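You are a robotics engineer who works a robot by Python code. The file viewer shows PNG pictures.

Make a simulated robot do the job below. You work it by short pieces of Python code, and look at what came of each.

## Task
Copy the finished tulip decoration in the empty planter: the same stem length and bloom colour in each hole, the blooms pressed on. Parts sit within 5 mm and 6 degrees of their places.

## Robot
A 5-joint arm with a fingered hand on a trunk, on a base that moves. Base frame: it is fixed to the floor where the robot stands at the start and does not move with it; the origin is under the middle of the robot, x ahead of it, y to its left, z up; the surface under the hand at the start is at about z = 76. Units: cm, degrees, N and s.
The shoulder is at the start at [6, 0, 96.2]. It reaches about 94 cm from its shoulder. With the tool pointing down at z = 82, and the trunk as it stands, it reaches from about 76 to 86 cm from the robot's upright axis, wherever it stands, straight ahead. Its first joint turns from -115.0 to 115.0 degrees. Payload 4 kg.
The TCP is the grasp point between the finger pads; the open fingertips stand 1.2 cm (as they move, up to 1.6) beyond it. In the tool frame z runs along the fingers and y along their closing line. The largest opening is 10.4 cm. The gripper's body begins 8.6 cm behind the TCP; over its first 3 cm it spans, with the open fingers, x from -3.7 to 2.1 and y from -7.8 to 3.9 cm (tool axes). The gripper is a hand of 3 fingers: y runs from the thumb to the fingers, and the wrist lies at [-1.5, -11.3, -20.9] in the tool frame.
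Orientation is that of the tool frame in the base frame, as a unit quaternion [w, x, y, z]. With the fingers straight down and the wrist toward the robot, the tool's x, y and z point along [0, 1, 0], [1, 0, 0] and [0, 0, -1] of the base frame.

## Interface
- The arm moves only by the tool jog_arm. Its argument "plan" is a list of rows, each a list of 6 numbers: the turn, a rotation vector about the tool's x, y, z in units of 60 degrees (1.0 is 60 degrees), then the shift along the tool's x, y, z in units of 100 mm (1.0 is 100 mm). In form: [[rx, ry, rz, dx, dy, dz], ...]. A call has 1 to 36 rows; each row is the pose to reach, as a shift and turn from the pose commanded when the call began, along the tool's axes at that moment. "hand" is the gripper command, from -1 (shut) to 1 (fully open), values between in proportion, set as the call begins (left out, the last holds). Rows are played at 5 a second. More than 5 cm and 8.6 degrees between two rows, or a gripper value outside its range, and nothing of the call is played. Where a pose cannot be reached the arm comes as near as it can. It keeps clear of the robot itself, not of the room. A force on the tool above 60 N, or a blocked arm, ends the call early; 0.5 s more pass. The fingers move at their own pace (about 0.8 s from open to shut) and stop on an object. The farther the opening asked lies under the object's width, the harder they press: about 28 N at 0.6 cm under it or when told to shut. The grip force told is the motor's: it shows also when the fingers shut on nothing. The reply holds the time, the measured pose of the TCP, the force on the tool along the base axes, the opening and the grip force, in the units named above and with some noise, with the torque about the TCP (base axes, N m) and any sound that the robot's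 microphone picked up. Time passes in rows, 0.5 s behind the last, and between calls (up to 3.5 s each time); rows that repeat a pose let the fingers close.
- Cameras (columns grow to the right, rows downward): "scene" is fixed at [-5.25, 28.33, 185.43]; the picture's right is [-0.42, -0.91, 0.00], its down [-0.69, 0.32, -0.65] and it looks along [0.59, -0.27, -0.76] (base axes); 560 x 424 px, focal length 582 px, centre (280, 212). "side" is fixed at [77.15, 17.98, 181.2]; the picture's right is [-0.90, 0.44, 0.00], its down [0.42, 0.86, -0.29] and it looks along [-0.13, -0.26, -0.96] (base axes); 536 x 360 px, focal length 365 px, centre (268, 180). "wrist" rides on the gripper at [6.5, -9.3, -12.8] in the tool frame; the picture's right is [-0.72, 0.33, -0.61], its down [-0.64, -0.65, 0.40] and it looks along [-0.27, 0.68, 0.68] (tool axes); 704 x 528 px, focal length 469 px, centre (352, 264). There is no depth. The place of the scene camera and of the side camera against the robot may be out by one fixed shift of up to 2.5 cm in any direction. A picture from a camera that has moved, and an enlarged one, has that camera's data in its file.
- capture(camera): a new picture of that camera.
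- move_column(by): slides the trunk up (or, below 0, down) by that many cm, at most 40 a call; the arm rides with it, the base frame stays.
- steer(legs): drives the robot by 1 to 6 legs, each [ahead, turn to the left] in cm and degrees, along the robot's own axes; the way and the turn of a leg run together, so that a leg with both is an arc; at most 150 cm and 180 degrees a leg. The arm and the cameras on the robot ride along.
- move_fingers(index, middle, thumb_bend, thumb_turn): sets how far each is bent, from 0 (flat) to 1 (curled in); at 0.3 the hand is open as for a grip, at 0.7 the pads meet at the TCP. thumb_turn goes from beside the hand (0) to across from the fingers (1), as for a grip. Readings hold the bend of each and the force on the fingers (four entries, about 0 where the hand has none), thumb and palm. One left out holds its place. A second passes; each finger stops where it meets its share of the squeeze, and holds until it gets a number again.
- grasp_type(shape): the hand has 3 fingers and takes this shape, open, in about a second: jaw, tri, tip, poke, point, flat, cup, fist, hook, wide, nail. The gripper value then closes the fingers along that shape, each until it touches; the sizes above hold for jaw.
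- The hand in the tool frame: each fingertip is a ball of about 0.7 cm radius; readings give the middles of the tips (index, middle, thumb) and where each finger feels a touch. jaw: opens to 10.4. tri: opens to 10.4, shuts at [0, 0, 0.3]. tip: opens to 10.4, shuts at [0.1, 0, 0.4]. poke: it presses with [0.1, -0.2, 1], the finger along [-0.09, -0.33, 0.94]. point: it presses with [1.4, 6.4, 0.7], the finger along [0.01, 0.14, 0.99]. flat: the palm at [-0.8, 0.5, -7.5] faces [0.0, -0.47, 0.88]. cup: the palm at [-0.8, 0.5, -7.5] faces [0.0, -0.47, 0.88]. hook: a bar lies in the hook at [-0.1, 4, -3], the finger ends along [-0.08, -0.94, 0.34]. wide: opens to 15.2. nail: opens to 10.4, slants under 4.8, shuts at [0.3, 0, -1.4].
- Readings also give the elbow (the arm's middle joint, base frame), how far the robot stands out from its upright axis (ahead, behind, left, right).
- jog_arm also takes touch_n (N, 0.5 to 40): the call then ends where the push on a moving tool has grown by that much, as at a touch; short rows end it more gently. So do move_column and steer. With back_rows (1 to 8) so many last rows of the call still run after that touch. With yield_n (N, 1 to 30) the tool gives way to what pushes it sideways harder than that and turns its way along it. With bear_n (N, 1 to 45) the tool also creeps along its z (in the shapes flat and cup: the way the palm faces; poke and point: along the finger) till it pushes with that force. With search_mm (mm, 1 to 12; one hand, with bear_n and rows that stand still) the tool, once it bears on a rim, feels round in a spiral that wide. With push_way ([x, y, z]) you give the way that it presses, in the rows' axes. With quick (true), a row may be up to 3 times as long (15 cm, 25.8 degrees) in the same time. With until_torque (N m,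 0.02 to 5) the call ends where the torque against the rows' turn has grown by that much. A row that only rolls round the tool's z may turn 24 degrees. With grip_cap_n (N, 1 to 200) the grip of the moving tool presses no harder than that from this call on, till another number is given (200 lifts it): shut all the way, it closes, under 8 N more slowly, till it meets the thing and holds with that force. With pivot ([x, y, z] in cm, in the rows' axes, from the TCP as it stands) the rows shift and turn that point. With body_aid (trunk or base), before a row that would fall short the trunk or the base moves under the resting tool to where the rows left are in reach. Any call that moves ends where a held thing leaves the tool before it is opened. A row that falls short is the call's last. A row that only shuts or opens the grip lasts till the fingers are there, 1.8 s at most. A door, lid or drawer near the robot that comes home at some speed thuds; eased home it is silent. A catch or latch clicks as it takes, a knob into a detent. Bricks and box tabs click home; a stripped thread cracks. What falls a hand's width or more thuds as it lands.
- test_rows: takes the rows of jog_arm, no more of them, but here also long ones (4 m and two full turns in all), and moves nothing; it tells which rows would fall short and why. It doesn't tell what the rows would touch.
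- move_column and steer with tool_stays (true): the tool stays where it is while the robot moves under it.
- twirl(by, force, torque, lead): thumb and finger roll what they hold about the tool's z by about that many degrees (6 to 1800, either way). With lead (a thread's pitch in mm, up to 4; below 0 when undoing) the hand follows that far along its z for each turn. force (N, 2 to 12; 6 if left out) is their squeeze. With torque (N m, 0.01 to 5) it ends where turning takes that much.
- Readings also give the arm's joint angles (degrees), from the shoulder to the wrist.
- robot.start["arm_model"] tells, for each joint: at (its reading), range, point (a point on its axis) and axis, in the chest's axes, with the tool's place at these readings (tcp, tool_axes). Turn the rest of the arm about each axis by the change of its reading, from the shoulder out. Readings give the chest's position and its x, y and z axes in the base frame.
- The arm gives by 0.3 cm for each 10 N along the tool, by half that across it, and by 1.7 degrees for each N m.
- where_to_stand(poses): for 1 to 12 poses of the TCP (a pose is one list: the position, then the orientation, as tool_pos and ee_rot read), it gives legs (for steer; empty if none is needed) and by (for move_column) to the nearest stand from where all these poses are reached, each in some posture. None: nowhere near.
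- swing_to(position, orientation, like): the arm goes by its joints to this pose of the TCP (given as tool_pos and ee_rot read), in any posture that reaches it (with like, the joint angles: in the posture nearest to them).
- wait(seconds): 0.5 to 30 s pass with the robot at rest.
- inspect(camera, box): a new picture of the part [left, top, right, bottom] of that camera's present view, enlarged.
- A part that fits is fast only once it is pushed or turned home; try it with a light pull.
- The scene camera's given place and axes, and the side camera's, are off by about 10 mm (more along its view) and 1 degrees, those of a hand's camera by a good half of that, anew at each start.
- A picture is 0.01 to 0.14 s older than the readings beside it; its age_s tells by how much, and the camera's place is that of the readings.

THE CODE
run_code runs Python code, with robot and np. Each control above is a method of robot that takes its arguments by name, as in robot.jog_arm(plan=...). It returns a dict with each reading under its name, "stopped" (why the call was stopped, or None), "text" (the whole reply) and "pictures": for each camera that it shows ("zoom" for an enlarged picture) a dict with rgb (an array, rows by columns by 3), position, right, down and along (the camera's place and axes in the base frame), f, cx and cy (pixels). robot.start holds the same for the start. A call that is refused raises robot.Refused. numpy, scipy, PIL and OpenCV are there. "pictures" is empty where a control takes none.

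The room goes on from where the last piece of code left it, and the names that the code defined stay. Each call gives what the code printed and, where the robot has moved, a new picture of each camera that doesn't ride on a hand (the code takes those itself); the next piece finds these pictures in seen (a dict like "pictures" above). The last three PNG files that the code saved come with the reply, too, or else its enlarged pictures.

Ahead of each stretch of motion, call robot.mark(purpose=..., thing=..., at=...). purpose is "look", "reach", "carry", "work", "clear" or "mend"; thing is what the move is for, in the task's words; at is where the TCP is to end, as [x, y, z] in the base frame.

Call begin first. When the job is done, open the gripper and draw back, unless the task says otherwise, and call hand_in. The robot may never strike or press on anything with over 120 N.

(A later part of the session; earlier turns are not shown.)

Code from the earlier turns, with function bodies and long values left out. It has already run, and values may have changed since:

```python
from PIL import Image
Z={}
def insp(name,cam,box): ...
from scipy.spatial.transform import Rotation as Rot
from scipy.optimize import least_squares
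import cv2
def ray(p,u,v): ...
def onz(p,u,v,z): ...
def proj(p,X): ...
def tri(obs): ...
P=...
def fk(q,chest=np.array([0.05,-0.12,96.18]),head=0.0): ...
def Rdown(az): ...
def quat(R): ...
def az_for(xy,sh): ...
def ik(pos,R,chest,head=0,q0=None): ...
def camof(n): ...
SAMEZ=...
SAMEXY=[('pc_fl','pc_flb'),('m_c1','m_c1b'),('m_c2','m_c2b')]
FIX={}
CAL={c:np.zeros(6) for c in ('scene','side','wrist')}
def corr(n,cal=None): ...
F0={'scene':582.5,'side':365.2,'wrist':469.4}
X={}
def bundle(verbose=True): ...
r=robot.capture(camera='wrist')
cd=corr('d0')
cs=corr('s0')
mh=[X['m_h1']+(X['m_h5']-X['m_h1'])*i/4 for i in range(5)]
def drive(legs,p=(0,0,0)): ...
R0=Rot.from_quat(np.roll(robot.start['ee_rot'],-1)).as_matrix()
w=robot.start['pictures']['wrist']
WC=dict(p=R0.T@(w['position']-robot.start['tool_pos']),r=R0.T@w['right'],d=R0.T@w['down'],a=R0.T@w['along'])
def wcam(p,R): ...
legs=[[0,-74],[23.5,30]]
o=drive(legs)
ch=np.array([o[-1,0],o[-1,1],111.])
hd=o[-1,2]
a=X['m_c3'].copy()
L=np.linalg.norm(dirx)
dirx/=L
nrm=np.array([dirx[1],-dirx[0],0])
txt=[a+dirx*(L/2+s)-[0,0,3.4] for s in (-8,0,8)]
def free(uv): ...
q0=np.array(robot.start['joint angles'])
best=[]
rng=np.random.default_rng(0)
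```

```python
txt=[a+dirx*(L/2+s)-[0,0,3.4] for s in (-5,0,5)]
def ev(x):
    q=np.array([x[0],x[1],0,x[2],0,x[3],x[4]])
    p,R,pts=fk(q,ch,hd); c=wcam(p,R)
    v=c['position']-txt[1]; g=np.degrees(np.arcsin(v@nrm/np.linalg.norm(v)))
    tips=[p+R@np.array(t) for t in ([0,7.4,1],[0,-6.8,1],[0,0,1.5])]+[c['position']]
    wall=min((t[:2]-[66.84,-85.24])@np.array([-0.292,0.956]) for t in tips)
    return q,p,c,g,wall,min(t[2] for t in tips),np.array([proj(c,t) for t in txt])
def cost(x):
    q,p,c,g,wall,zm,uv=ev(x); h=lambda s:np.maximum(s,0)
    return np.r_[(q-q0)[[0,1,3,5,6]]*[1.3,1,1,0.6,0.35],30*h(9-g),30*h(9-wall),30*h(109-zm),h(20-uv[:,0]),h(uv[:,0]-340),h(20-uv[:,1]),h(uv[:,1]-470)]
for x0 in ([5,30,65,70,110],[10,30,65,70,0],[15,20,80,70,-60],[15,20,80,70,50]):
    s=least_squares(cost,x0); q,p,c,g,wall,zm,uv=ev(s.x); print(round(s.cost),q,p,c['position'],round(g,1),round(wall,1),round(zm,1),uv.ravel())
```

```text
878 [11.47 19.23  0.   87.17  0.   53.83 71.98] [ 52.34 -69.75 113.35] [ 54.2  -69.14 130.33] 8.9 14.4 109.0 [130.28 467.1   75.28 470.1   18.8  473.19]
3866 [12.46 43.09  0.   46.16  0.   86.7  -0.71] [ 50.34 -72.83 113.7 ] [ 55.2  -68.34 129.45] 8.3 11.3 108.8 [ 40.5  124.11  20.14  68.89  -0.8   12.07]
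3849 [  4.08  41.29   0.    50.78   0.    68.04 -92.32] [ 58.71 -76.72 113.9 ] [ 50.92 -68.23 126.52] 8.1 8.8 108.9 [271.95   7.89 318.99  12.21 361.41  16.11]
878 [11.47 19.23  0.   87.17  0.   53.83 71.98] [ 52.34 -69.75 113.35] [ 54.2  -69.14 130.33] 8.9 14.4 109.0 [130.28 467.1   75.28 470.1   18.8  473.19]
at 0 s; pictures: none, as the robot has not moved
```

```python
S=dict(robot.start); LOG=[]
def RofS(s): return Rot.from_quat(np.roll(s['ee_rot'],-1)).as_matrix()
def upd(r,show=True):
    global S
    S=r; LOG.append({k:v for k,v in r.items() if k!='pictures'})
    if show: print('t',r['clock'],'stop:',r['stopped'],'pos',r['tool_pos'],'F',r['ft_force'],'M',r['moment'],'w',r['grip_width'],'gf',r['grip_force'],'q',r['joint angles'])
    return r
def chest(s=None):
    s=s or S; ax=np.array(s['chest axes']); return np.array(s['chest position']),np.degrees(np.arctan2(ax[0][1],ax[0][0]))
def shoulder(s=None):
    c,h=chest(s); return c+6*np.array([np.cos(np.radians(h)),np.sin(np.radians(h)),0])
legs=[[0,-75.5],[23.6,30]]; o=drive(legs); x,y,h=o[-1]; sh=np.array([x+6*np.cos(np.radians(h)),y+6*np.sin(np.radians(h))])
print(o[-1],sh,[round(float(np.linalg.norm(X[k][:2]-sh)),1) for k in ('sh1','sh4','sh5','h1','h5')])
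for k,z in (('sh1',92),('sh1',102),('sh5',92),('sh5',102),('sh4',88),('h5',89),('h5',104),('h2',106)):
    v=np.r_[X[k][:2],z]; print(k,z,*ik(v,Rdown(az_for(v,sh)),np.array([x,y,111.]),h,[-45,10,0,90,0,40,0]))
pe,_,_=fk(robot.start['joint angles'],np.array([x,y,111.2]),h)
robot.mark(purpose='reach',thing='stems and empty planter',at=pe.round(1).tolist())
upd(robot.move_column(by=15))
r=upd(robot.steer(legs=legs)); print(r['text']); print(shoulder())
```

```text
[ 11.49 -20.31 -45.5 ] [ 15.69 -24.59] [49.9, 41.0, 39.2, 76.0, 76.5]
sh1 92 [-102.14   22.5     0.    125.29    0.     -4.79   -0.01] 0.0001162837180551763 0.00583652649494693
sh1 102 [-102.14   10.02    0.    121.79    0.     11.19   -0.01] 0.00011898587346317788 0.0059722618451324054
sh5 92 [-77.07  10.41   0.   145.33   0.   -12.73  -0.01] 6.294735381983336e-05 0.002517782608020856
sh5 102 [-77.07  -6.44   0.   141.02   0.     8.42  -0.01] 5.844682510758002e-05 0.002337824010862147
sh4 88 [-84.39  20.29   0.   141.93   0.   -19.21  -0.01] 8.99285269438562e-05 0.0037571483808960006
h5 89 [-44.69  63.09   0.    54.51   0.    25.41  -0.  ] 5.9444855583065925e-05 0.004488624602477516
h5 104 [-44.69  53.79   0.    47.24   0.    41.97  -0.  ] 6.554921002355288e-05 0.004949621870167063
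h2 106 [-58.31  50.32   0.    50.33   0.    42.36  -0.  ] 4.4054108640513945e-05 0.0032819104407879112
t 2.4 stop: None pos [56.4, 2.01, 116.78] F [-0.1, 0.8, 0.3] M [-0.01, 0.0, -0.02] w 10.37 gf 0.0 q [-0.4, 0.7, 0.0, 107.1, 0.0, 35.2, 0.3]
t 7.8 stop: None pos [51.36, -60.53, 116.8] F [0.9, -0.4, -0.3] M [0.02, 0.0, -0.01] w 10.37 gf 0.1 q [-0.4, 0.7, 0.0, 107.0, 0.0, 35.3, 0.3]
clock: 7.8
tool_pos: [51.36, -60.53, 116.8]
ee_rot: [-0.002, 0.929, 0.371, 0.001]
ft_force: [0.9, -0.4, -0.3]
moment: [0.02, 0.0, -0.01]
grip_width: 10.37
grip_force: 0.1
shape: jaw
bend: [0.3, 0.3, 0.3, 0.97]
finger forces: [0.1, 0.1, 0.0, 0.0, 0.1, 0.0]
fingertips: [[0.56, 5.87, 0.26], [-1.07, 5.87, 0.45], [-0.04, -5.89, 0.24]]
joint angles: [-0.4, 0.7, 0.0, 107.0, 0.0, 35.3, 0.3]
elbow: [18.39, -28.15, 145.09]
trunk travel left (down, up): [-62.5, 36.5]
robot x, y, heading: [11.49, -20.86, -46.3]
stands out: [64.1, 28.6, 32.6, 32.6]
chest position: [11.2, -20.71, 111.12]
chest axes: [[0.6873, -0.7263, -0.0006], [0.7263, 0.6873, -0.0001], [0.0005, -0.0003, 1.0]]
[ 15.32 -25.07 111.12]
at 8 s; pictures: scene, side
```

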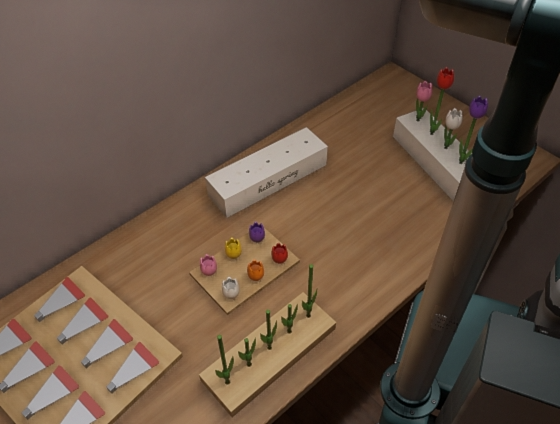

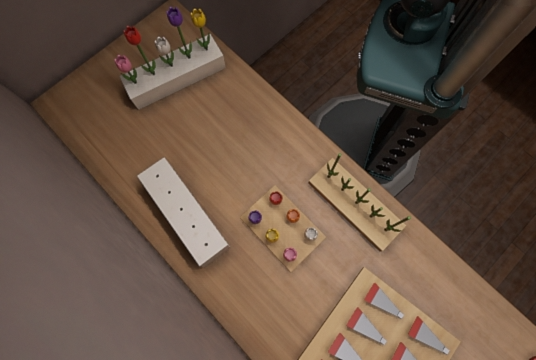

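```python
Z['s1']=seen['scene'];Z['d1']=seen['side']
def tric(obs):
    A=np.zeros((3,3));b=np.zeros(3);rs=[]
    for n,u,v in obs:
        o,d=ray(corr(n),u,v);M=np.eye(3)-np.outer(d,d);A+=M;b+=M@o;rs.append((o,M))
    Y=np.linalg.solve(A,b)
    return Y,[round(float(np.linalg.norm(M@(Y-o))),2) for o,M in rs]
m,e=tric([('s1',413,400),('d1',445,96)]); c,h=chest(); print(m,e,Rot.from_euler('z',-h,degrees=True).apply(m-c))
def rel_rows(poses,base=None):
    p0,R0=base if base is not None else (np.array(S['tool_pos']),RofS(S))
    return [np.r_[np.degrees(Rot.from_matrix(R0.T@R).as_rotvec())/60,R0.T@(p-p0)/10].round(5).tolist() for p,R in poses]
def down(p): p=np.array(p,float); return p,Rdown(az_for(p,shoulder()))
for k,z in (('sh1',104),('sh1',92),('sh2',88),('sh5',92),('sh5',102),('sh4',88)):
    ps=[down([60,-25,112]),down(np.r_[X[k][:2],106]),down(np.r_[X[k][:2],z])]
    print(k,z,robot.test_rows(plan=rel_rows(ps))['text'])
insp('d_robot2','side',[300,0,536,220])
insp('s_planter2','scene',[195,115,340,225])
insp('s_blooms2','scene',[180,210,310,320])
```

```text
[18.02 -4.38 99.79] [0.44, 0.44] [ -7.18  16.18 -11.33]
sh1 104 every row is in reach
fingertips at the last pose, as now bent (base frame): [[44.5, 23.1, 103.6], [46.0, 22.2, 103.5], [38.5, 13.0, 103.7]]
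sh1 92 every row is in reach
fingertips at the last pose, as now bent (base frame): [[44.5, 23.1, 91.6], [46.0, 22.2, 91.5], [38.6, 13.0, 91.7]]
sh2 88 every row is in reach
fingertips at the last pose, as now bent (base frame): [[46.6, 17.6, 87.7], [48.0, 16.6, 87.6], [39.8, 8.1, 87.8]]
sh5 92 every row is in reach
fingertips at the last pose, as now bent (base frame): [[52.8, 0.8, 91.7], [53.8, -0.6, 91.6], [43.2, -5.9, 91.8]]
sh5 102 every row is in reach
fingertips at the last pose, as now bent (base frame): [[52.8, 0.8, 101.7], [53.8, -0.6, 101.6], [43.2, -5.9, 101.8]]
sh4 88 every row is in reach
fingertips at the last pose, as now bent (base frame): [[50.8, 6.5, 87.7], [51.9, 5.2, 87.6], [42.1, -1.4, 87.8]]
d_robot2 (360, 536, 3) {'position': array([ 77.15,  17.98, 181.2 ]), 'right': array([-0.9 ,  0.44,  0.  ]), 'down': array([ 0.42,  0.86, -0.29]), 'along': array([-0.13, -0.26, -0.96]), 'f': 597.6, 'cx': 97.5, 'cy': 294.5, 'age_s': 0.03}
s_planter2 (424, 560, 3) {'position': array([ -5.25,  28.33, 185.43]), 'right': array([-0.42, -0.91,  0.  ]), 'down': array([-0.69,  0.32, -0.65]), 'along': array([ 0.59, -0.27, -0.76]), 'f': 2245.1, 'cx': 328.2, 'cy': 373.9, 'age_s': 0.046}
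s_blooms2 (424, 560, 3) {'position': array([ -5.25,  28.33, 185.43]), 'right': array([-0.42, -0.91,  0.  ]), 'down': array([-0.69,  0.32, -0.65]), 'along': array([ 0.59, -0.27, -0.76]), 'f': 2245.1, 'cx': 414.9, 'cy': 7.7, 'age_s': 0.046}
at 8 s; pictures: scene, side, d_robot2.png, s_planter2.png, s_blooms2.png
```

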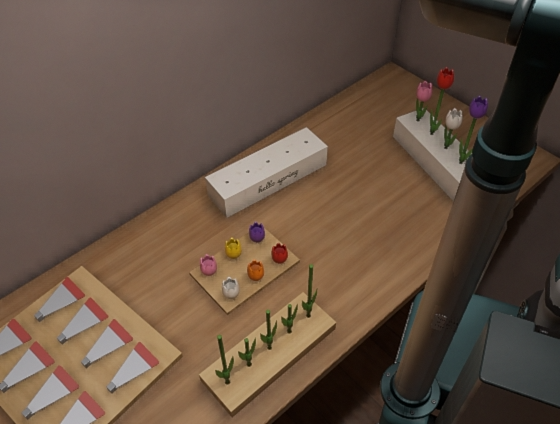

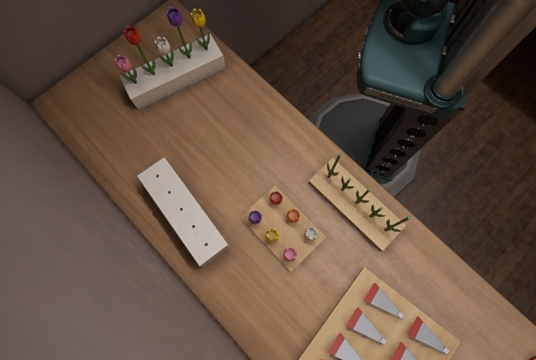

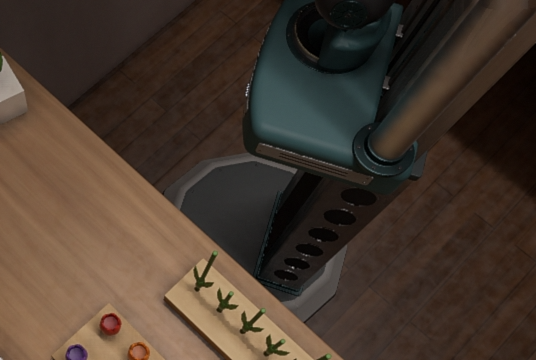

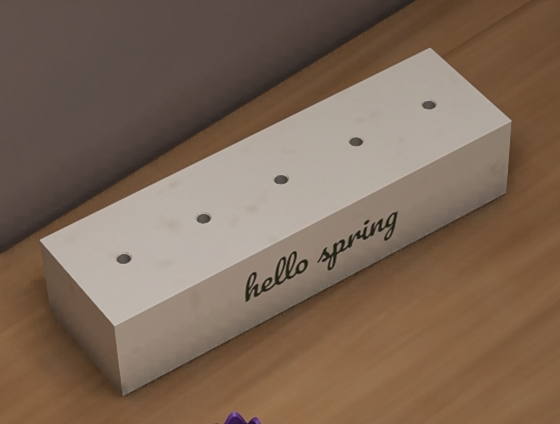

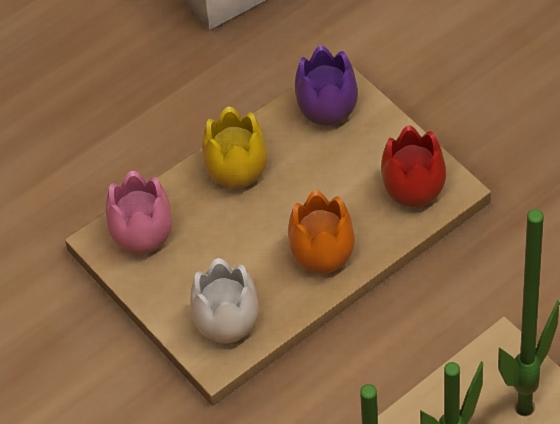

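```python
ch,hd=chest(); q0=np.array(S['joint angles'])
def cost(x):
    q,p,c,g,wall,zm,uv=ev(x); h=lambda s:np.maximum(s,0)
    return np.r_[(q-q0)[[0,1,3,5,6]]*[1.3,1,1,0.6,0.35],30*h(11-g),30*h(9-wall),30*h(109-zm),h(50-uv[:,0]),h(uv[:,0]-330),h(40-uv[:,1]),h(uv[:,1]-450)]
s=least_squares(cost,[11,19,87,54,72]); ql,p,c,g,wall,zm,uv=ev(s.x); print(ql,p,c['position'],g,wall,zm,uv.ravel())
def ease(n):
    t=np.arange(1,n+1)/n; return 0.5-0.5*np.cos(np.pi*t)
def steps(poses,base):
    ps=[base]+list(poses)
    return max(np.linalg.norm(b[0]-a[0]) for a,b in zip(ps,ps[1:])),max(np.degrees(Rot.from_matrix(a[1].T@b[1]).magnitude()) for a,b in zip(ps,ps[1:]))
base=fk(q0,ch,hd)[:2]
for n in range(6,37):
    poses=[fk(q0+(ql-q0)*u,ch,hd)[:2] for u in ease(n)]
    dl,da=steps(poses,base)
    if dl<4.7 and da<8.3: break
rows=rel_rows(poses,base); print(n,robot.test_rows(plan=rows)['text'])
robot.mark(purpose='look',thing='finished tulip decoration',at=p.round(1).tolist())
r=upd(robot.jog_arm(plan=rows)); print(r['pictures'].keys())
def wshot(name):
    Z[name]=robot.capture(camera='wrist')['pictures']['wrist']; Image.fromarray(Z[name]['rgb']).save(name+'.png'); return Z[name]
wshot('w1')
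```

```text
[ 6.03 23.21  0.   79.95  0.   62.46 80.53] [ 54.06 -69.61 113.82] [ 56.22 -70.91 130.72] 10.799390505299002 14.837077771116867 108.9510283752888 [155.35 441.3  102.27 448.94  47.46 456.84]
17 every row is in reach
fingertips at the last pose, as now bent (base frame): [[51.9, -74.0, 110.6], [50.7, -73.0, 110.0], [56.8, -65.5, 116.9]]
t 11.4 stop: None pos [54.02, -69.62, 113.81] F [0.2, -1.4, 1.1] M [0.01, 0.0, 0.0] w 10.37 gf 0.3 q [6.1, 23.0, 0.0, 80.1, 0.0, 62.4, 80.8]
dict_keys([])
at 11 s; pictures: scene, side, w1.png
```

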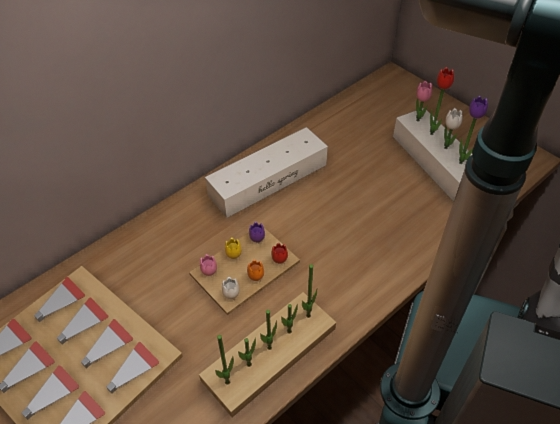

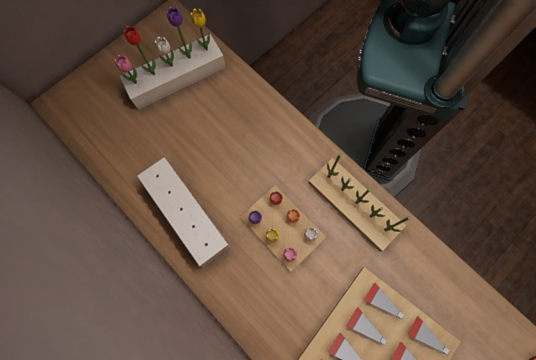

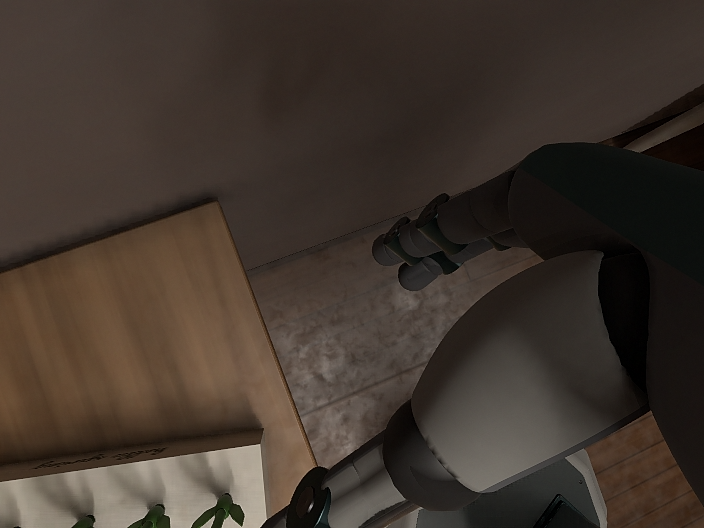

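```python
insp('w_m2','wrist',[0,390,290,528])
print([proj(corr('w_m2'),X[k]) for k in ('m_c3','m_h5')])
insp('d_st5','side',[300,145,390,215])
insp('d_blooms2','side',[236,180,331,274])
```

```text
w_m2 (528, 704, 3) {'position': array([ 55.91, -71.12, 130.91]), 'right': array([-0.99,  0.08,  0.13]), 'down': array([ 0.06,  0.99, -0.12]), 'along': array([-0.14, -0.11, -0.98]), 'f': 1139.5, 'cx': 854.5, 'cy': -112.9, 'age_s': 0.046}
[array([640.28, 307.84]), array([557.62, 438.14])]
d_st5 (360, 536, 3) {'position': array([ 77.15,  17.98, 181.2 ]), 'right': array([-0.9 ,  0.44,  0.  ]), 'down': array([ 0.42,  0.86, -0.29]), 'along': array([-0.13, -0.26, -0.96]), 'f': 1878.1, 'cx': -128.0, 'cy': 180.0, 'age_s': 0.05}
d_blooms2 (360, 536, 3) {'position': array([ 77.15,  17.98, 181.2 ]), 'right': array([-0.9 ,  0.44,  0.  ]), 'down': array([ 0.42,  0.86, -0.29]), 'along': array([-0.13, -0.26, -0.96]), 'f': 1398.6, 'cx': 208.6, 'cy': 0.0, 'age_s': 0.05}
at 11 s; pictures: w_m2.png, d_st5.png, d_blooms2.png
```

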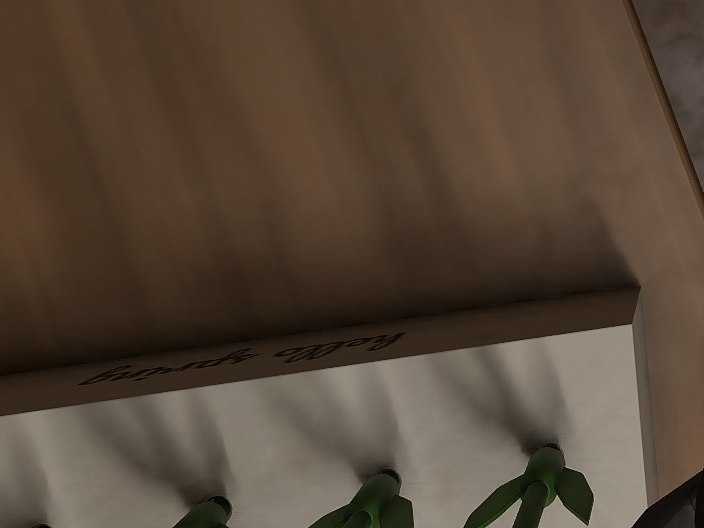

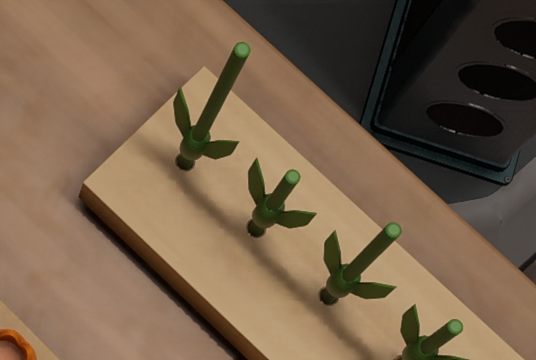

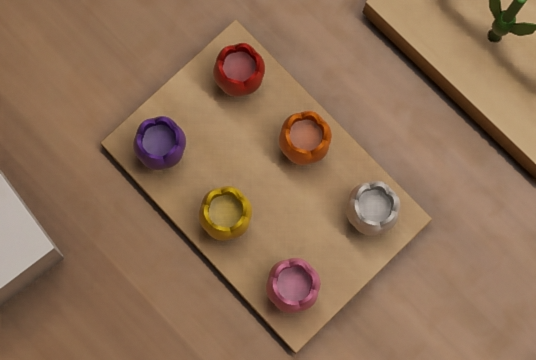

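```python
P['m_c3']+=[('w_m2',632,324)]
P['m_c3b']=[('w_m2',640,286),('s_model2',456,361)]
SAMEXY.append(('m_c3','m_c3b')); SAMEZ[3].append('m_c3b')
P['st5']=[('s_st45',346,36),('d_st5',241.5,49.5)]
P['sh5']=[('s_st45',333.5,260),('d_st5',185,161)]; SAMEZ[2].append('sh5')
P['r_br']=[('s_st45',311,154),('d_st5',82,183)]; P['r_fr']=[('s_st45',459,291),('d_st5',204,66)]; SAMEZ[2]+=['r_br','r_fr']
P['t_br']=[('s_blooms2',357,62),('d_blooms2',102,143)]
del P['t_br']
bundle()
insp('s_b1','scene',[195,232,288,302])
insp('s_m1','scene',[425,85,518,155])
insp('d_m1','side',[108,22,198,82])
```

```text
rms 0.41157313922907474 {'scene': array([-0.27, -0.32,  0.38,  0.53, -0.56, -0.78]), 'side': array([-0.07, -0.22,  0.67, -0.84,  0.08,  0.44]), 'wrist': array([ 0.33, -0.24,  0.06, -0.32, -0.05,  0.34])} [ 0.38 -0.42  0.13]
h1 [87.92 -0.3  83.14] [0.4  0.31 0.36]
h2 [89.02 -6.21 83.15] [0.4  0.29 0.36]
h3 [ 90.15 -12.12  83.14] [0.4  0.27 0.36]
h4 [ 91.25 -18.03  83.14] [0.4  0.25 0.36]
h5 [ 92.33 -23.93  83.14] [0.41 0.24 0.36]
pc_bl [91.71  3.97 83.15] [0.43 0.35 0.36]
pc_fl [82.88  2.3  83.15] [0.37 0.31 0.36]
pc_fr [ 88.58 -28.14  83.15] [0.38 0.22 0.36]
pc_br [ 97.37 -26.54  83.14] [0.45 0.26 0.36]
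m_c1 [ 90.35 -50.05  83.15] [0.41 0.26 0.36]
m_c2 [ 59.45 -51.17  83.14] [0.23 0.18 0.36]
m_c3 [ 59.75 -60.15  83.14] [0.25 0.23 0.36]
m_c1b [ 90.35 -50.05  76.52] [0.41 0.26 0.38]
m_c2b [ 59.45 -51.18  76.51] [0.23 0.18 0.38]
m_h1 [ 87.15 -54.64  83.15] [0.4  0.27 0.36]
m_h5 [ 63.14 -55.58  83.15] [0.26 0.22 0.36]
st1 [42.19 17.92 97.35] [0.28 0.37 0.37]
st2 [43.77 12.75 89.33] [0.25 0.33 0.37]
st3 [45.37  7.58 93.33] [0.24 0.3  0.37]
st4 [46.98  2.42 89.29] [0.22 0.26 0.37]
sh1 [42.14 17.94 79.27] [0.27 0.37 0.39]
sh2 [43.75 12.76 79.27] [0.25 0.33 0.39]
sh3 [45.35  7.57 79.27] [0.23 0.29 0.39]
sh4 [46.96  2.42 79.27] [0.22 0.26 0.39]
t_bl [70.83 16.02 77.27] [0.34 0.37 0.38]
t_fl [57.52 12.06 77.28] [0.27 0.33 0.39]
t_fr [63.34 -7.94 77.27] [0.24 0.21 0.38]
pc_flb [82.88  2.29 76.51] [0.37 0.31 0.38]
m_h2 [ 81.14 -54.9   83.15] [0.36 0.25 0.36]
l1a [41.56 19.93 87.68] [0.28 0.38 0.38]
l1b [42.75 15.94 87.79] [0.27 0.35 0.38]
l2a [43.14 14.77 87.68] [0.26 0.34 0.38]
l2b [44.34 10.77 87.75] [0.25 0.32 0.38]
r_fl [36.36 19.41 79.27] [0.28 0.38 0.39]
m_c3b [ 59.77 -60.19  76.53] [0.25 0.23 0.38]
st5 [48.62 -2.76 97.27] [0.21 0.23 0.36]
sh5 [48.55 -2.74 79.27] [0.21 0.22 0.39]
r_br [54.23 -4.33 79.26] [0.22 0.22 0.39]
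r_fr [44.69 -7.23 79.26] [0.19 0.19 0.39]
s_b1 (424, 560, 3) {'position': array([ -5.25,  28.33, 185.43]), 'right': array([-0.42, -0.91,  0.  ]), 'down': array([-0.69,  0.32, -0.65]), 'along': array([ 0.59, -0.27, -0.76]), 'f': 3507.3, 'cx': 511.8, 'cy': -119.2, 'age_s': 0.032}
s_m1 (424, 560, 3) {'position': array([ -5.25,  28.33, 185.43]), 'right': array([-0.42, -0.91,  0.  ]), 'down': array([-0.69,  0.32, -0.65]), 'along': array([ 0.59, -0.27, -0.76]), 'f': 3507.3, 'cx': -873.1, 'cy': 766.0, 'age_s': 0.032}
d_m1 (360, 536, 3) {'position': array([ 77.15,  17.98, 181.2 ]), 'right': array([-0.9 ,  0.44,  0.  ]), 'down': array([ 0.42,  0.86, -0.29]), 'along': array([-0.13, -0.26, -0.96]), 'f': 2174.9, 'cx': 952.9, 'cy': 942.3, 'age_s': 0.05}
at 11 s; pictures: s_b1.png, s_m1.png, d_m1.png
```

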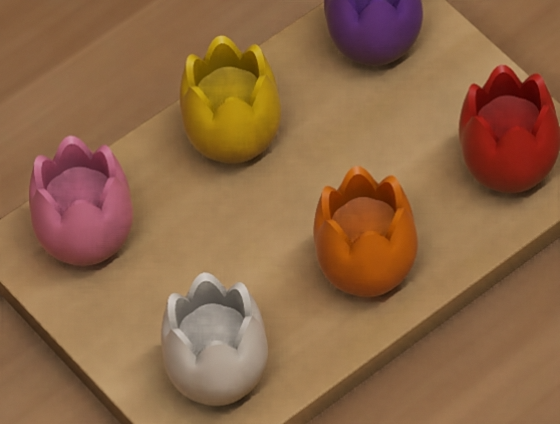

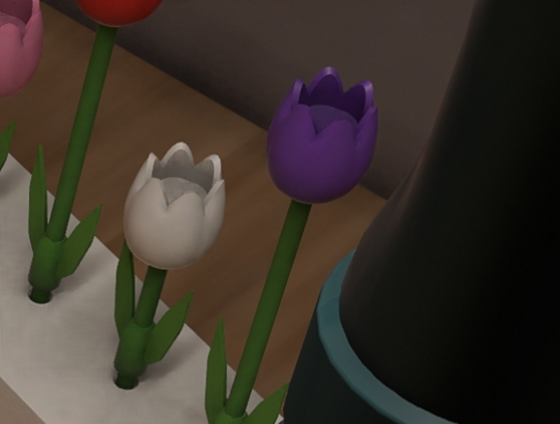

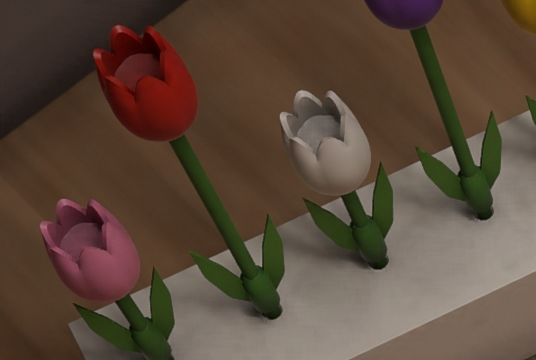

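```python
def hexfit(obs,c0,fixr=None,fixz=None):
    def pts(x): return [np.array([x[0]+x[3]*np.cos(np.radians(x[4]+60*i)),x[1]+x[3]*np.sin(np.radians(x[4]+60*i)),x[2]]) for i in range(6)]
    def f(x):
        r=[]
        for n,l in obs.items():
            C=corr(n); pp=np.array([proj(C,p) for p in pts(x)])
            for uv in l:
                d=pp-uv; r+=list(d[np.argmin((d**2).sum(1))])
        if fixr: r.append((x[3]-fixr)*300)
        if fixz: r.append((x[2]-fixz)*300)
        return r
    b=min((least_squares(f,list(c0)+[1.4,ph]) for ph in (0,15,30,45)),key=lambda s:s.cost)
    b.x[4]%=60
    return b.x,round(float(np.sqrt(np.mean(b.fun**2))),1)
print('white',hexfit({'s_b1':[(205,273),(237,286),(244,323),(216,343),(178,330),(171,294)],'w_blooms':[(165,230),(207,246),(221,290),(186,320),(134,301),(125,252)]},(61.7,9.5,81.5)))
print('m white',hexfit({'s_m1':[(181,143),(217,156),(220,187),(186,199),(152,181),(151,155)],'d_m1':[(301,91),(331,92),(343,114),(328,137),(295,139),(281,114)]},(75.1,-55.1,94.8)))
for nm,a,b in (('white',(215,352),(374,209)),('pink',(81,214),(293,286)),('yellow',(230,113),(226,214)),('orange',(366,244),(305,139)),('red',(510,142),(239,70)),('purple',(374,17),(160,143))):
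    Y,e=tric([('s_b1',*a),('d_blooms2',*b)]); print(nm,Y,e)
print('leaf m',tric([('s_m1',41,143),('d_m1',191,251)]),tric([('s_m1',101,204),('d_m1',269,214)]))
```

```text
white (array([61.43,  9.63, 81.88,  1.43, 47.45]), 2.4)
m white (array([ 75.16, -55.11,  94.7 ,   1.52,  30.56]), 2.5)
white [61.26  9.69 79.3 ] [0.01, 0.01]
pink [69.05 11.91 79.17] [0.02, 0.02]
yellow [70.98  5.18 79.21] [0.02, 0.02]
orange [63.29  2.9  79.22] [0.0, 0.0]
red [65.23 -3.9  79.2 ] [0.06, 0.06]
purple [72.93 -1.64 79.14] [0.05, 0.05]
leaf m (array([ 83.18, -54.72,  90.06]), [0.05, 0.05]) (array([ 79.06, -54.97,  89.89]), [0.02, 0.02])
at 11 s; pictures: none, as the robot has not moved
```

```python
BL={'white':[61.3,9.67],'pink':[69.05,11.91],'yellow':[70.98,5.18],'red':[65.23,-3.9],'purple':[72.93,-1.64]}
from scipy.optimize import brentq
def plan_s(stem,hole,rmax=77.0,err=-1.5):
    sh=shoulder(); h=np.radians(chest()[1]); u=np.array([np.cos(h),np.sin(h),0])
    s2=brentq(lambda s:np.linalg.norm((X[hole]-sh-s*u)[:2])-rmax,-40,60)
    a2=az_for(X[hole],sh+s2*u)
    s1=brentq(lambda s:a2-az_for(X[stem],sh+s*u)+6.5-err,-60,40)
    return round(s1,1),round(s2,1),round(a2,1),round(az_for(X[stem],sh+s1*u),1),round(np.linalg.norm((X[stem]-sh-s1*u)[:2]),1)
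for st,ho in (('st2','h3'),('st4','h5'),('st4','h3'),('st2','h5'),('st3','h1'),('st1','h2'),('st5','h4'),('st5','h2'),('st1','h4')): print(st,ho,plan_s(st,ho))
# floor behind the robot
im=seen['side']['rgb'].copy(); c,h=chest(); u=np.array([np.cos(np.radians(h)),np.sin(np.radians(h))])
for s,col in ((0,(0,255,0)),(-32,(255,0,0))):
    for t in np.radians(np.arange(0,360,6)):
        q=proj(corr('d1'),np.r_[c[:2]+s*u+33*np.array([np.cos(t),np.sin(t)]),0]); cv2.circle(im,tuple(int(v) for v in q),1,col,-1)
Image.fromarray(im).resize((1072,720)).save('floor.png')
```

```text
st2 h3 (-30.8, -1.7, np.float64(7.7), np.float64(15.7), np.float64(52.1))
st4 h5 (-26.3, 0.2, np.float64(-0.1), np.float64(7.9), np.float64(50.6))
st4 h3 (-18.6, -1.7, np.float64(7.7), np.float64(15.7), np.float64(46.7))
st2 h5 (-39.5, 0.2, np.float64(-0.1), np.float64(7.9), np.float64(56.5))
st3 h1 (-15.8, -0.4, np.float64(17.5), np.float64(25.5), np.float64(46.2))
st1 h2 (-32.2, -1.6, np.float64(12.2), np.float64(20.2), np.float64(52.9))
st5 h4 (-16.1, -1.0, np.float64(3.6), np.float64(11.6), np.float64(45.7))
st5 h2 (-8.6, -1.6, np.float64(12.2), np.float64(20.2), np.float64(42.5))
st1 h4 (-41.5, -1.0, np.float64(3.6), np.float64(11.6), np.float64(57.0))
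at 11 s; pictures: floor.png
```

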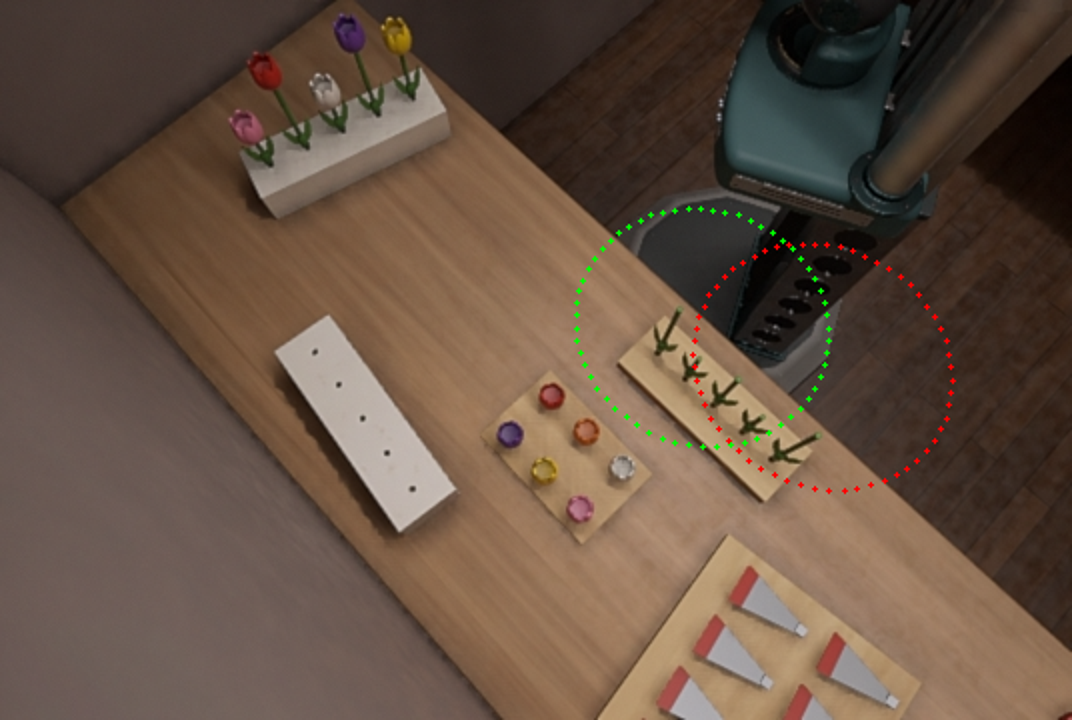

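```python
def sample(dense,vl=4.5,va=8.0,acc=0.28,endacc=None,vlim=None):
    # dense: list of (p,R); returns poses at 5 Hz with smooth start and stop
    w=np.array([0]+[max(np.linalg.norm(b[0]-a[0])/(vl if vlim is None else min(vl,vlim(a[0]))),np.degrees(Rot.from_matrix(a[1].T@b[1]).magnitude())/va,1e-9) for a,b in zip(dense,dense[1:])]).cumsum()
    ea=endacc or acc
    for n in range(1,80):
        v=np.minimum(1,np.minimum(acc*(np.arange(n)+0.8),ea*(np.arange(n)[::-1]+0.8)))
        if v.sum()>=w[-1]: break
    u=np.cumsum(v)/v.sum()*w[-1]; out=[]
    for x in u:
        k=np.interp(x,w,np.arange(len(w))); i=min(int(k),len(w)-2); f=k-i
        a,b=dense[i],dense[i+1]
        out.append((a[0]*(1-f)+b[0]*f,a[1]@Rot.from_rotvec(f*Rot.from_matrix(a[1].T@b[1]).as_rotvec()).as_matrix()))
    return out
def bez(ctrl,n=120):
    ctrl=np.array(ctrl,float); out=[]
    for t in np.linspace(0,1,n):
        c=ctrl
        while len(c)>1: c=c[:-1]*(1-t)+c[1:]*t
        out.append(c[0])
    return out
def rounded(pts,rad):
    pts=[np.array(p,float) for p in pts]; out=[pts[0]]; cur=pts[0]
    for i in range(1,len(pts)-1):
        a,b,c=pts[i-1:i+2]; r=rad[i-1]; r=(r,r) if np.isscalar(r) else r
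        p=b+(a-b)/np.linalg.norm(a-b)*r[0]; q=b+(c-b)/np.linalg.norm(c-b)*r[1]
        out+=list(np.linspace(cur,p,25)[1:])+bez([p,b,q],30)[1:]; cur=q
    return out+list(np.linspace(cur,pts[-1],25)[1:])
HAND={'cam':([6.5,-9.3,-12.8],2.8),'wrist':([-1.5,-11.3,-20.9],4.8),'flange':([-1.5,-6,-14],4.0),'thumb1':([0,-3.5,0],1.0),'thumb2':([0,-4.5,-3.5],1.4),'thumb3':([0,-4,-8],2.5),'fing':([-0.25,3.5,0],1.7),'fing2':([-0.25,4.5,-3.5],2.0),'palm':([-0.6,0,-9.5],3.0)}
RODS={k:None for k in ('st1','st2','st3','st4','st5')}
EXTRA={}  # name -> (xy, top z, radius)
def clearance(poses,skip=(),parts=None):
    obs={k:(X[k][:2],X[k][2]+0.2,0.4) for k in RODS if k not in skip}; obs.update({k:v for k,v in EXTRA.items() if k not in skip}); res=[]
    H=dict(HAND); H.update(parts or {})
    for k,(xy,zt,rr) in obs.items():
        m=min((np.hypot(max(0,np.linalg.norm((p+R@np.array(c))[:2]-xy)-rr),max(0,(p+R@np.array(c))[2]-zt))-r,n) for p,R in poses for n,(c,r) in H.items())
        res.append((round(float(m[0]),1),k,m[1]))
    return sorted(res)[:3]
def hv(w): return w/10.4*2-1
hover=np.r_[BL['white'],85.5]
robot.mark(purpose='reach',thing='white bloom',at=[BL['white'][0],BL['white'][1],80.1])
upd(robot.steer(legs=[[-30.8,0]])); print(chest(),shoulder())
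ch,hd=chest(); q0=np.array(S['joint angles'])
qh=ik(*down(hover),ch,hd,[-56,50,0,70,0,20,0])[0]; qv=ik(*down(hover+[0,-3,16]),ch,hd,qh)[0]
dense=[fk(q,ch,hd)[:2] for q in bez([q0,qv,qh])]
poses=sample(dense); print(len(poses),qh,clearance(poses))
rows=rel_rows(poses,dense[0]); t=robot.test_rows(plan=rows)['text']; print(t)
if 'every row' in t and clearance(poses)[0][0]>1.5:
    r=upd(robot.jog_arm(plan=rows,hand=hv(6.0))); print(r['fingertips'],RofS(r).round(4)); wshot('w2')
```

```text
t 13.5 stop: None pos [32.84, -47.06, 113.81] F [-0.3, -0.9, 0.1] M [0.05, -0.03, 0.01] w 10.37 gf 0.0 q [6.0, 23.1, 0.0, 80.1, 0.0, 62.4, 80.8]
(array([-10.04,   1.69, 111.19]), np.float64(-46.53567944180396)) [ -5.91  -2.66 111.19]
22 [-55.67  52.64   0.    82.31   0.     8.06  -0.01] [(6.3, 'st1', 'cam'), (7.1, 'st3', 'cam'), (7.8, 'st5', 'thumb2')]
every row is in reach
fingertips at the last pose, as now bent (base frame): [[66.9, 11.3, 85.2], [67.3, 9.7, 85.1], [55.4, 8.9, 85.3]]
t 18.4 stop: None pos [61.29, 9.9, 85.3] F [-0.9, 0.9, 0.2] M [-0.03, 0.01, 0.02] w 5.94 gf 0.0 q [-55.7, 52.7, 0.0, 82.2, 0.0, 8.2, 0.0]
[[0.6, 3.7, 0.42], [-1.07, 3.66, 0.35], [-0.02, -3.77, 0.32]] [[-0.16  0.99 -0.  ]
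 [ 0.99  0.16 -0.  ]
 [ 0.   -0.   -1.  ]]
at 18 s; pictures: scene, side, w2.png
```

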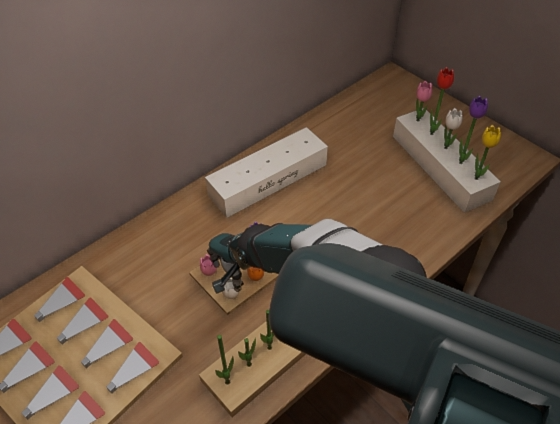

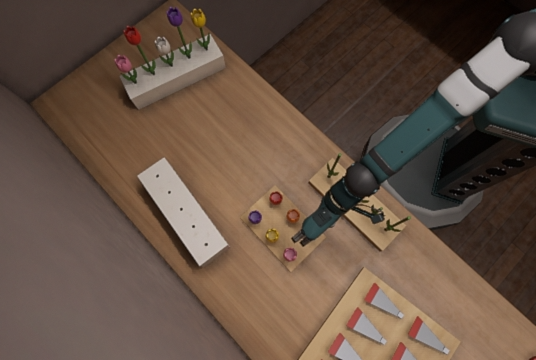

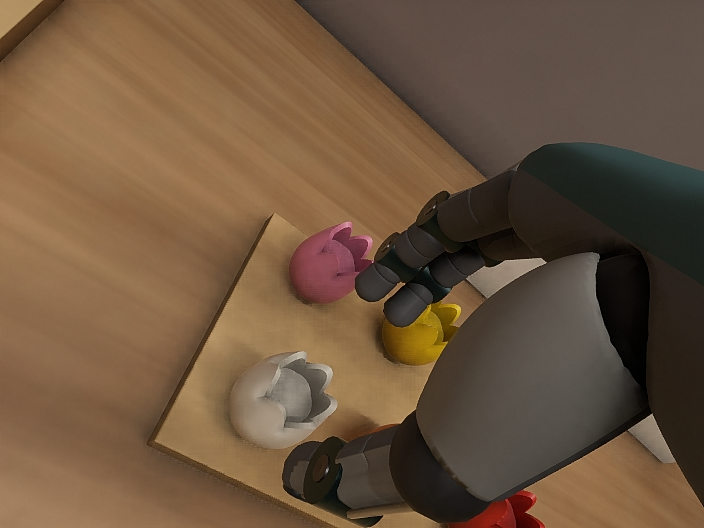

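```python
def avgcam(n=8):
    ps=[robot.inspect(camera='wrist',box=[300,300,400,375])['pictures']['zoom'] for i in range(n)]
    return ps
import time
t0=time.time(); ps=avgcam(6); print(time.time()-t0)
np.set_printoptions(precision=4)
for p in ps: print(p['position'],p['right'],p['along'])
print(Z['w2']['position'],Z['w2']['right'],Z['w2']['along'])
Rn=RofS(S); print(Rn.T@(Z['w2']['position']-S['tool_pos']),Rn.T@Z['w2']['right'],Rn.T@Z['w2']['along'])
np.set_printoptions(precision=2)
insp('w2a','wrist',[250,190,450,340])
insp('w2b','wrist',[130,335,380,523])
```

```text
2.8184680938720703
[50.93 14.7  98.17] [ 0.4365 -0.6576  0.614 ] [ 0.7173 -0.1577 -0.6787]
[50.93 14.7  98.17] [ 0.4365 -0.6576  0.614 ] [ 0.7173 -0.1577 -0.6787]
[50.93 14.7  98.17] [ 0.4365 -0.6576  0.614 ] [ 0.7173 -0.1577 -0.6787]
[50.93 14.7  98.17] [ 0.4365 -0.6576  0.614 ] [ 0.7173 -0.1577 -0.6787]
[50.93 14.7  98.17] [ 0.4365 -0.6576  0.614 ] [ 0.7173 -0.1577 -0.6787]
[50.93 14.7  98.17] [ 0.4365 -0.6576  0.614 ] [ 0.7173 -0.1577 -0.6787]
[50.93 14.7  98.17] [ 0.4365 -0.6576  0.614 ] [ 0.7173 -0.1577 -0.6787]
[  6.3659  -9.5169 -12.8418] [-0.7177  0.3264 -0.6151] [-0.2682  0.6857  0.6767]
w2a (528, 704, 3) {'position': array([50.93, 14.7 , 98.17]), 'right': array([ 0.44, -0.66,  0.61]), 'down': array([-0.54, -0.74, -0.4 ]), 'along': array([ 0.72, -0.16, -0.68]), 'f': 1652.3, 'cx': 359.0, 'cy': 260.5, 'age_s': 0.046}
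w2b (528, 704, 3) {'position': array([50.93, 14.7 , 98.17]), 'right': array([ 0.44, -0.66,  0.61]), 'down': array([-0.54, -0.74, -0.4 ]), 'along': array([ 0.72, -0.16, -0.68]), 'f': 1318.3, 'cx': 624.4, 'cy': -199.4, 'age_s': 0.046}
at 18 s; pictures: w2a.png, w2b.png
```

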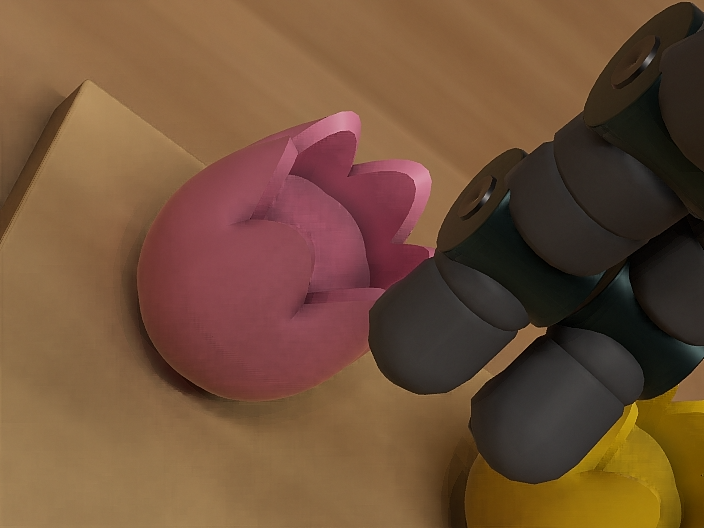

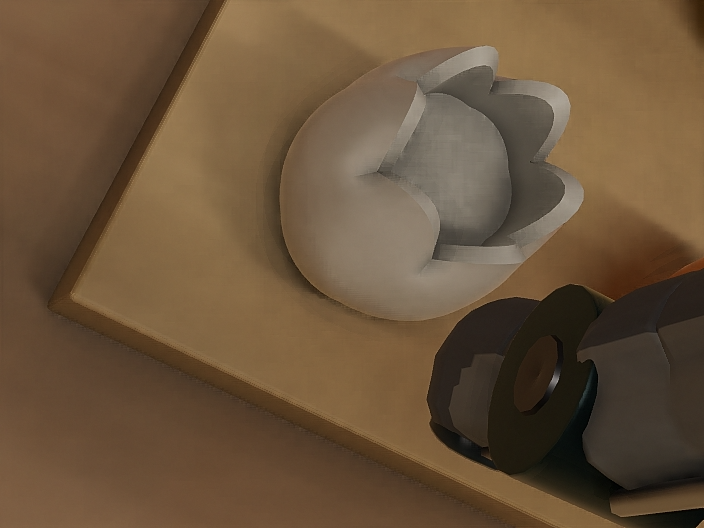

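```python
MS=[]
def addmount(s,w):
    R=RofS(s); MS.append((R.T@(w['position']-np.array(s['tool_pos'])),R.T@np.c_[w['right'],w['down'],w['along']]))
addmount(robot.start,Z['w0']); addmount([l for l in LOG if abs(l['clock']-11.4)<0.1][0],Z['w1']); addmount(S,Z['w2'])
def mount():
    return np.mean([m[0] for m in MS]+[np.array([6.5,-9.3,-12.8])]*6,0),Rot.from_matrix([m[1] for m in MS]).mean().as_matrix()
def toolof(w):
    mp,mR=mount(); R=Rot.from_matrix(np.c_[w['right'],w['down'],w['along']]).as_matrix()@mR.T
    return np.array(w['position'])-R@mp,R
np.set_printoptions(precision=3)
print([m[0] for m in MS],mount())
p2,R2=toolof(Z['w2']); print(p2,R2, fk(S['joint angles'],*chest())[0])
P['t_bl']+=[('w2a',88,80)]; P['t_fl']+=[('w2b',71,297)]
P['t_flb']=[('w2b',49,307),('w_tray',40,346),('s_blooms2',213,405)]; SAMEXY.append(('t_fl','t_flb')); SAMEZ[3].append('t_flb')
for k,uv,i in (('fi2',(428,335),0),('fm2',(527,426),1)):
    P[k]=[('w2a',*uv)]; X[k]=p2+R2@np.array(S['fingertips'][i]); FIX[k]=(X[k].copy(),np.array([0.07]*3)); print(k,proj(corr('w2a'),X[k]))
bundle()
print('white',hexfit({'s_b1':[(205,273),(237,286),(244,323),(216,343),(178,330),(171,294)],'w_blooms':[(165,230),(207,246),(221,290),(186,320),(134,301),(125,252)],'w2b':[(487,48),(562,92),(579,190),(512,253),(433,215),(415,90)]},(61.7,9.5,81.5)))
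```

```text
[array([  6.533,  -9.388, -12.695]), array([  6.537,  -9.276, -13.018]), array([  6.366,  -9.517, -12.842])] (array([  6.493,  -9.331, -12.817]), array([[-0.718, -0.642, -0.269],
       [ 0.325, -0.651,  0.685],
       [-0.615,  0.405,  0.677]]))
[61.132  9.759 85.324] [[-0.158  0.987 -0.003]
 [ 0.987  0.158 -0.   ]
 [ 0.    -0.003 -1.   ]] [61.276  9.9   85.46 ]
fi2 [421.792 330.468]
fm2 [525.062 419.92 ]
rms 0.42194082031396163 {'scene': array([-0.322, -0.436,  0.242,  0.802, -0.515, -0.402]), 'side': array([-0.076, -0.227,  0.477, -0.727,  0.072,  0.812]), 'wrist': array([ 0.083, -0.507, -0.205, -0.263, -0.17 ,  0.49 ])} [ 0.32  -0.561 -0.064]
h1 [87.737 -0.222 83.012] [0.187 0.146 0.224]
h2 [88.857 -6.121 83.014] [0.176 0.147 0.224]
h3 [ 89.998 -12.006  83.012] [0.167 0.148 0.224]
h4 [ 91.112 -17.888  83.012] [0.159 0.149 0.224]
h5 [ 92.208 -23.781  83.012] [0.154 0.153 0.224]
pc_bl [91.503  4.045 83.014] [0.201 0.16  0.224]
pc_fl [82.71   2.349 83.023] [0.188 0.133 0.223]
pc_fr [ 88.487 -27.988  83.014] [0.145 0.144 0.224]
pc_br [ 97.242 -26.362  83.013] [0.16  0.168 0.224]
m_c1 [ 90.315 -49.831  83.02 ] [0.141 0.16  0.224]
m_c2 [ 59.518 -51.059  83.009] [0.107 0.11  0.224]
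m_c3 [ 59.848 -60.015  83.005] [0.103 0.106 0.224]
m_c1b [ 90.316 -49.833  76.396] [0.142 0.159 0.223]
m_c2b [ 59.51  -51.066  76.393] [0.107 0.11  0.223]
m_h1 [ 87.143 -54.416  83.015] [0.141 0.16  0.225]
m_h5 [ 63.208 -55.443  83.017] [0.117 0.125 0.225]
st1 [42.08  17.79  97.253] [0.23  0.099 0.266]
st2 [43.665 12.645 89.247] [0.212 0.087 0.258]
st3 [45.287  7.498 93.234] [0.2   0.089 0.262]
st4 [46.899  2.358 89.199] [0.186 0.085 0.259]
sh1 [42.015 17.816 79.209] [0.226 0.093 0.242]
sh2 [43.646 12.656 79.213] [0.212 0.087 0.241]
sh3 [45.257  7.491 79.217] [0.196 0.078 0.241]
sh4 [46.87   2.363 79.214] [0.184 0.079 0.241]
t_bl [70.638 15.991 77.232] [0.218 0.113 0.223]
t_fl [57.358 12.029 77.239] [0.195 0.082 0.224]
t_fr [63.241 -7.91  77.235] [0.156 0.088 0.224]
pc_flb [82.701  2.338 76.391] [0.187 0.133 0.222]
m_h2 [ 81.155 -54.699  83.015] [0.132 0.146 0.225]
l1a [41.438 19.8   87.616] [0.233 0.097 0.264]
l1b [42.64  15.823 87.714] [0.222 0.092 0.262]
l2a [43.036 14.66  87.609] [0.218 0.091 0.262]
l2b [44.24  10.675 87.673] [0.207 0.088 0.261]
r_fl [36.254 19.267 79.213] [0.235 0.101 0.242]
m_c3b [ 59.863 -60.055  76.41 ] [0.105 0.107 0.223]
st5 [48.562 -2.807 97.153] [0.177 0.095 0.263]
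sh5 [48.475 -2.784 79.212] [0.171 0.078 0.241]
r_br [54.145 -4.347 79.199] [0.168 0.082 0.241]
r_fr [44.641 -7.272 79.205] [0.163 0.078 0.241]
t_flb [57.329 12.056 76.394] [0.194 0.082 0.222]
fi2 [64.697 10.918 84.907] [0.064 0.058 0.063]
fm2 [64.904  9.283 84.951] [0.063 0.058 0.063]
white (array([61.318,  9.576, 81.724,  1.467, 47.372]), 3.3)
at 18 s; pictures: none, as the robot has not moved
```

```python
np.set_printoptions(precision=2)
CUR=[p2,R2]   # best estimate of the commanded pose
def go(dense,check=True,**kw):
    sk={k:kw.pop(k) for k in ('vl','va','acc','endacc','vlim') if k in kw}; pre=kw.pop('pre',0); post=kw.pop('post',0)
    poses=[dense[0]]*pre+sample(dense,**sk); poses+=[poses[-1]]*post
    rows=rel_rows(poses,dense[0])
    if check:
        t=robot.test_rows(plan=rows)['text']
        if 'every row is in reach' not in t: print(t); raise RuntimeError('short')
    print('rows',len(rows)); r=upd(robot.jog_arm(plan=rows,**kw)); CUR[:]=poses[-1]; return r
def downpath(pts,rad=None):
    # tool-down path from CUR; any small tilt of the present pose is blended out
    pl=rounded([CUR[0]]+list(pts),rad) if len(pts)>1 else list(np.linspace(CUR[0],pts[0],40))
    d=[down(p) for p in pl]; e=Rot.from_matrix(d[0][1].T@CUR[1]).as_rotvec()
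    s=np.r_[0,np.cumsum(np.linalg.norm(np.diff(pl,axis=0),axis=1))]; f=np.clip(1-s/max(s[-1],1e-6),0,1)
    return [(p,R@Rot.from_rotvec(e*k).as_matrix()) for (p,R),k in zip(d,f)]
GC=np.array([-0.23,0.0,0.0])
def tcp_for(xy,z,off=None):
    off=GC if off is None else off
    p=np.r_[xy[:2],z]
    for i in range(3): o=down(p)[1]@off; p=np.r_[np.array(xy[:2])-o[:2],z]
    return p
g=tcp_for([61.32,9.58],79.65); print(g,np.degrees(Rot.from_matrix(down(CUR[0])[1].T@CUR[1]).as_rotvec()))
d=downpath([g]); print(clearance(d))
go(d,vl=2.5)
r=upd(robot.jog_arm(plan=[[0]*6],hand=-1)); print(r['text'])
wshot('w3'); print(toolof(Z['w3'])[0])
insp('w3a','wrist',[220,270,450,443])
```

```text
[61.28  9.81 79.65] [ 0.17  0.02 -0.02]
[(3.8, 'st3', 'wrist'), (4.9, 'st5', 'wrist'), (5.1, 'st2', 'cam')]
rows 6
t 20.0 stop: None pos [61.43, 9.91, 79.8] F [0.6, -0.2, 0.0] M [-0.04, 0.01, 0.01] w 5.94 gf 0.1 q [-55.6, 59.7, 0.0, 79.6, 0.0, 3.9, 0.0]
t 21.9 stop: None pos [61.43, 9.9, 79.79] F [0.1, 0.1, 0.7] M [0.01, -0.03, -0.05] w 2.71 gf 28.2 q [-55.6, 59.7, 0.0, 79.6, 0.0, 3.9, 0.0]
clock: 21.9
tool_pos: [61.43, 9.9, 79.79]
ee_rot: [-0.001, 0.649, 0.76, -0.001]
ft_force: [0.1, 0.1, 0.7]
mean force: [0.05, 0.0, 0.1]
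moment: [0.01, -0.03, -0.05]
grip_width: 2.71
grip_force: 28.2
shape: jaw
bend: [0.6, 0.59, 0.59, 1.0]
finger forces: [16.2, 9.8, 0.1, 0.0, 25.5, 0.0]
fingertips: [[0.62, 2.1, 0.45], [-1.09, 2.21, 0.46], [-0.01, -2.15, 0.3]]
touch: [[0.51, 1.72, 0.4], [-1.01, 1.74, 0.36], [-0.02, -1.81, 0.35]]
joint angles: [-55.6, 59.7, 0.0, 79.6, 0.0, 3.9, 0.0]
elbow: [24.9, 2.25, 125.2]
joints allow a turn about the tool's z of: [0.0, 0.0]
trunk travel left (down, up): [-62.5, 36.5]
robot x, y, heading: [-9.93, 1.82, -46.5]
stands out: [48.5, 28.6, 62.2, 32.6]
chest position: [-10.07, 1.89, 111.18]
chest axes: [[0.6879, -0.7258, 0.0], [0.7258, 0.6879, -0.0003], [0.0002, 0.0002, 1.0]]
[61.33  9.71 79.6 ]
w3a (528, 704, 3) {'position': array([51.16, 14.64, 92.47]), 'right': array([ 0.44, -0.66,  0.61]), 'down': array([-0.54, -0.74, -0.4 ]), 'along': array([ 0.72, -0.16, -0.68]), 'f': 1432.6, 'cx': 403.9, 'cy': -18.3, 'age_s': 0.029}
at 22 s; pictures: scene, side, w3.png, w3a.png
```

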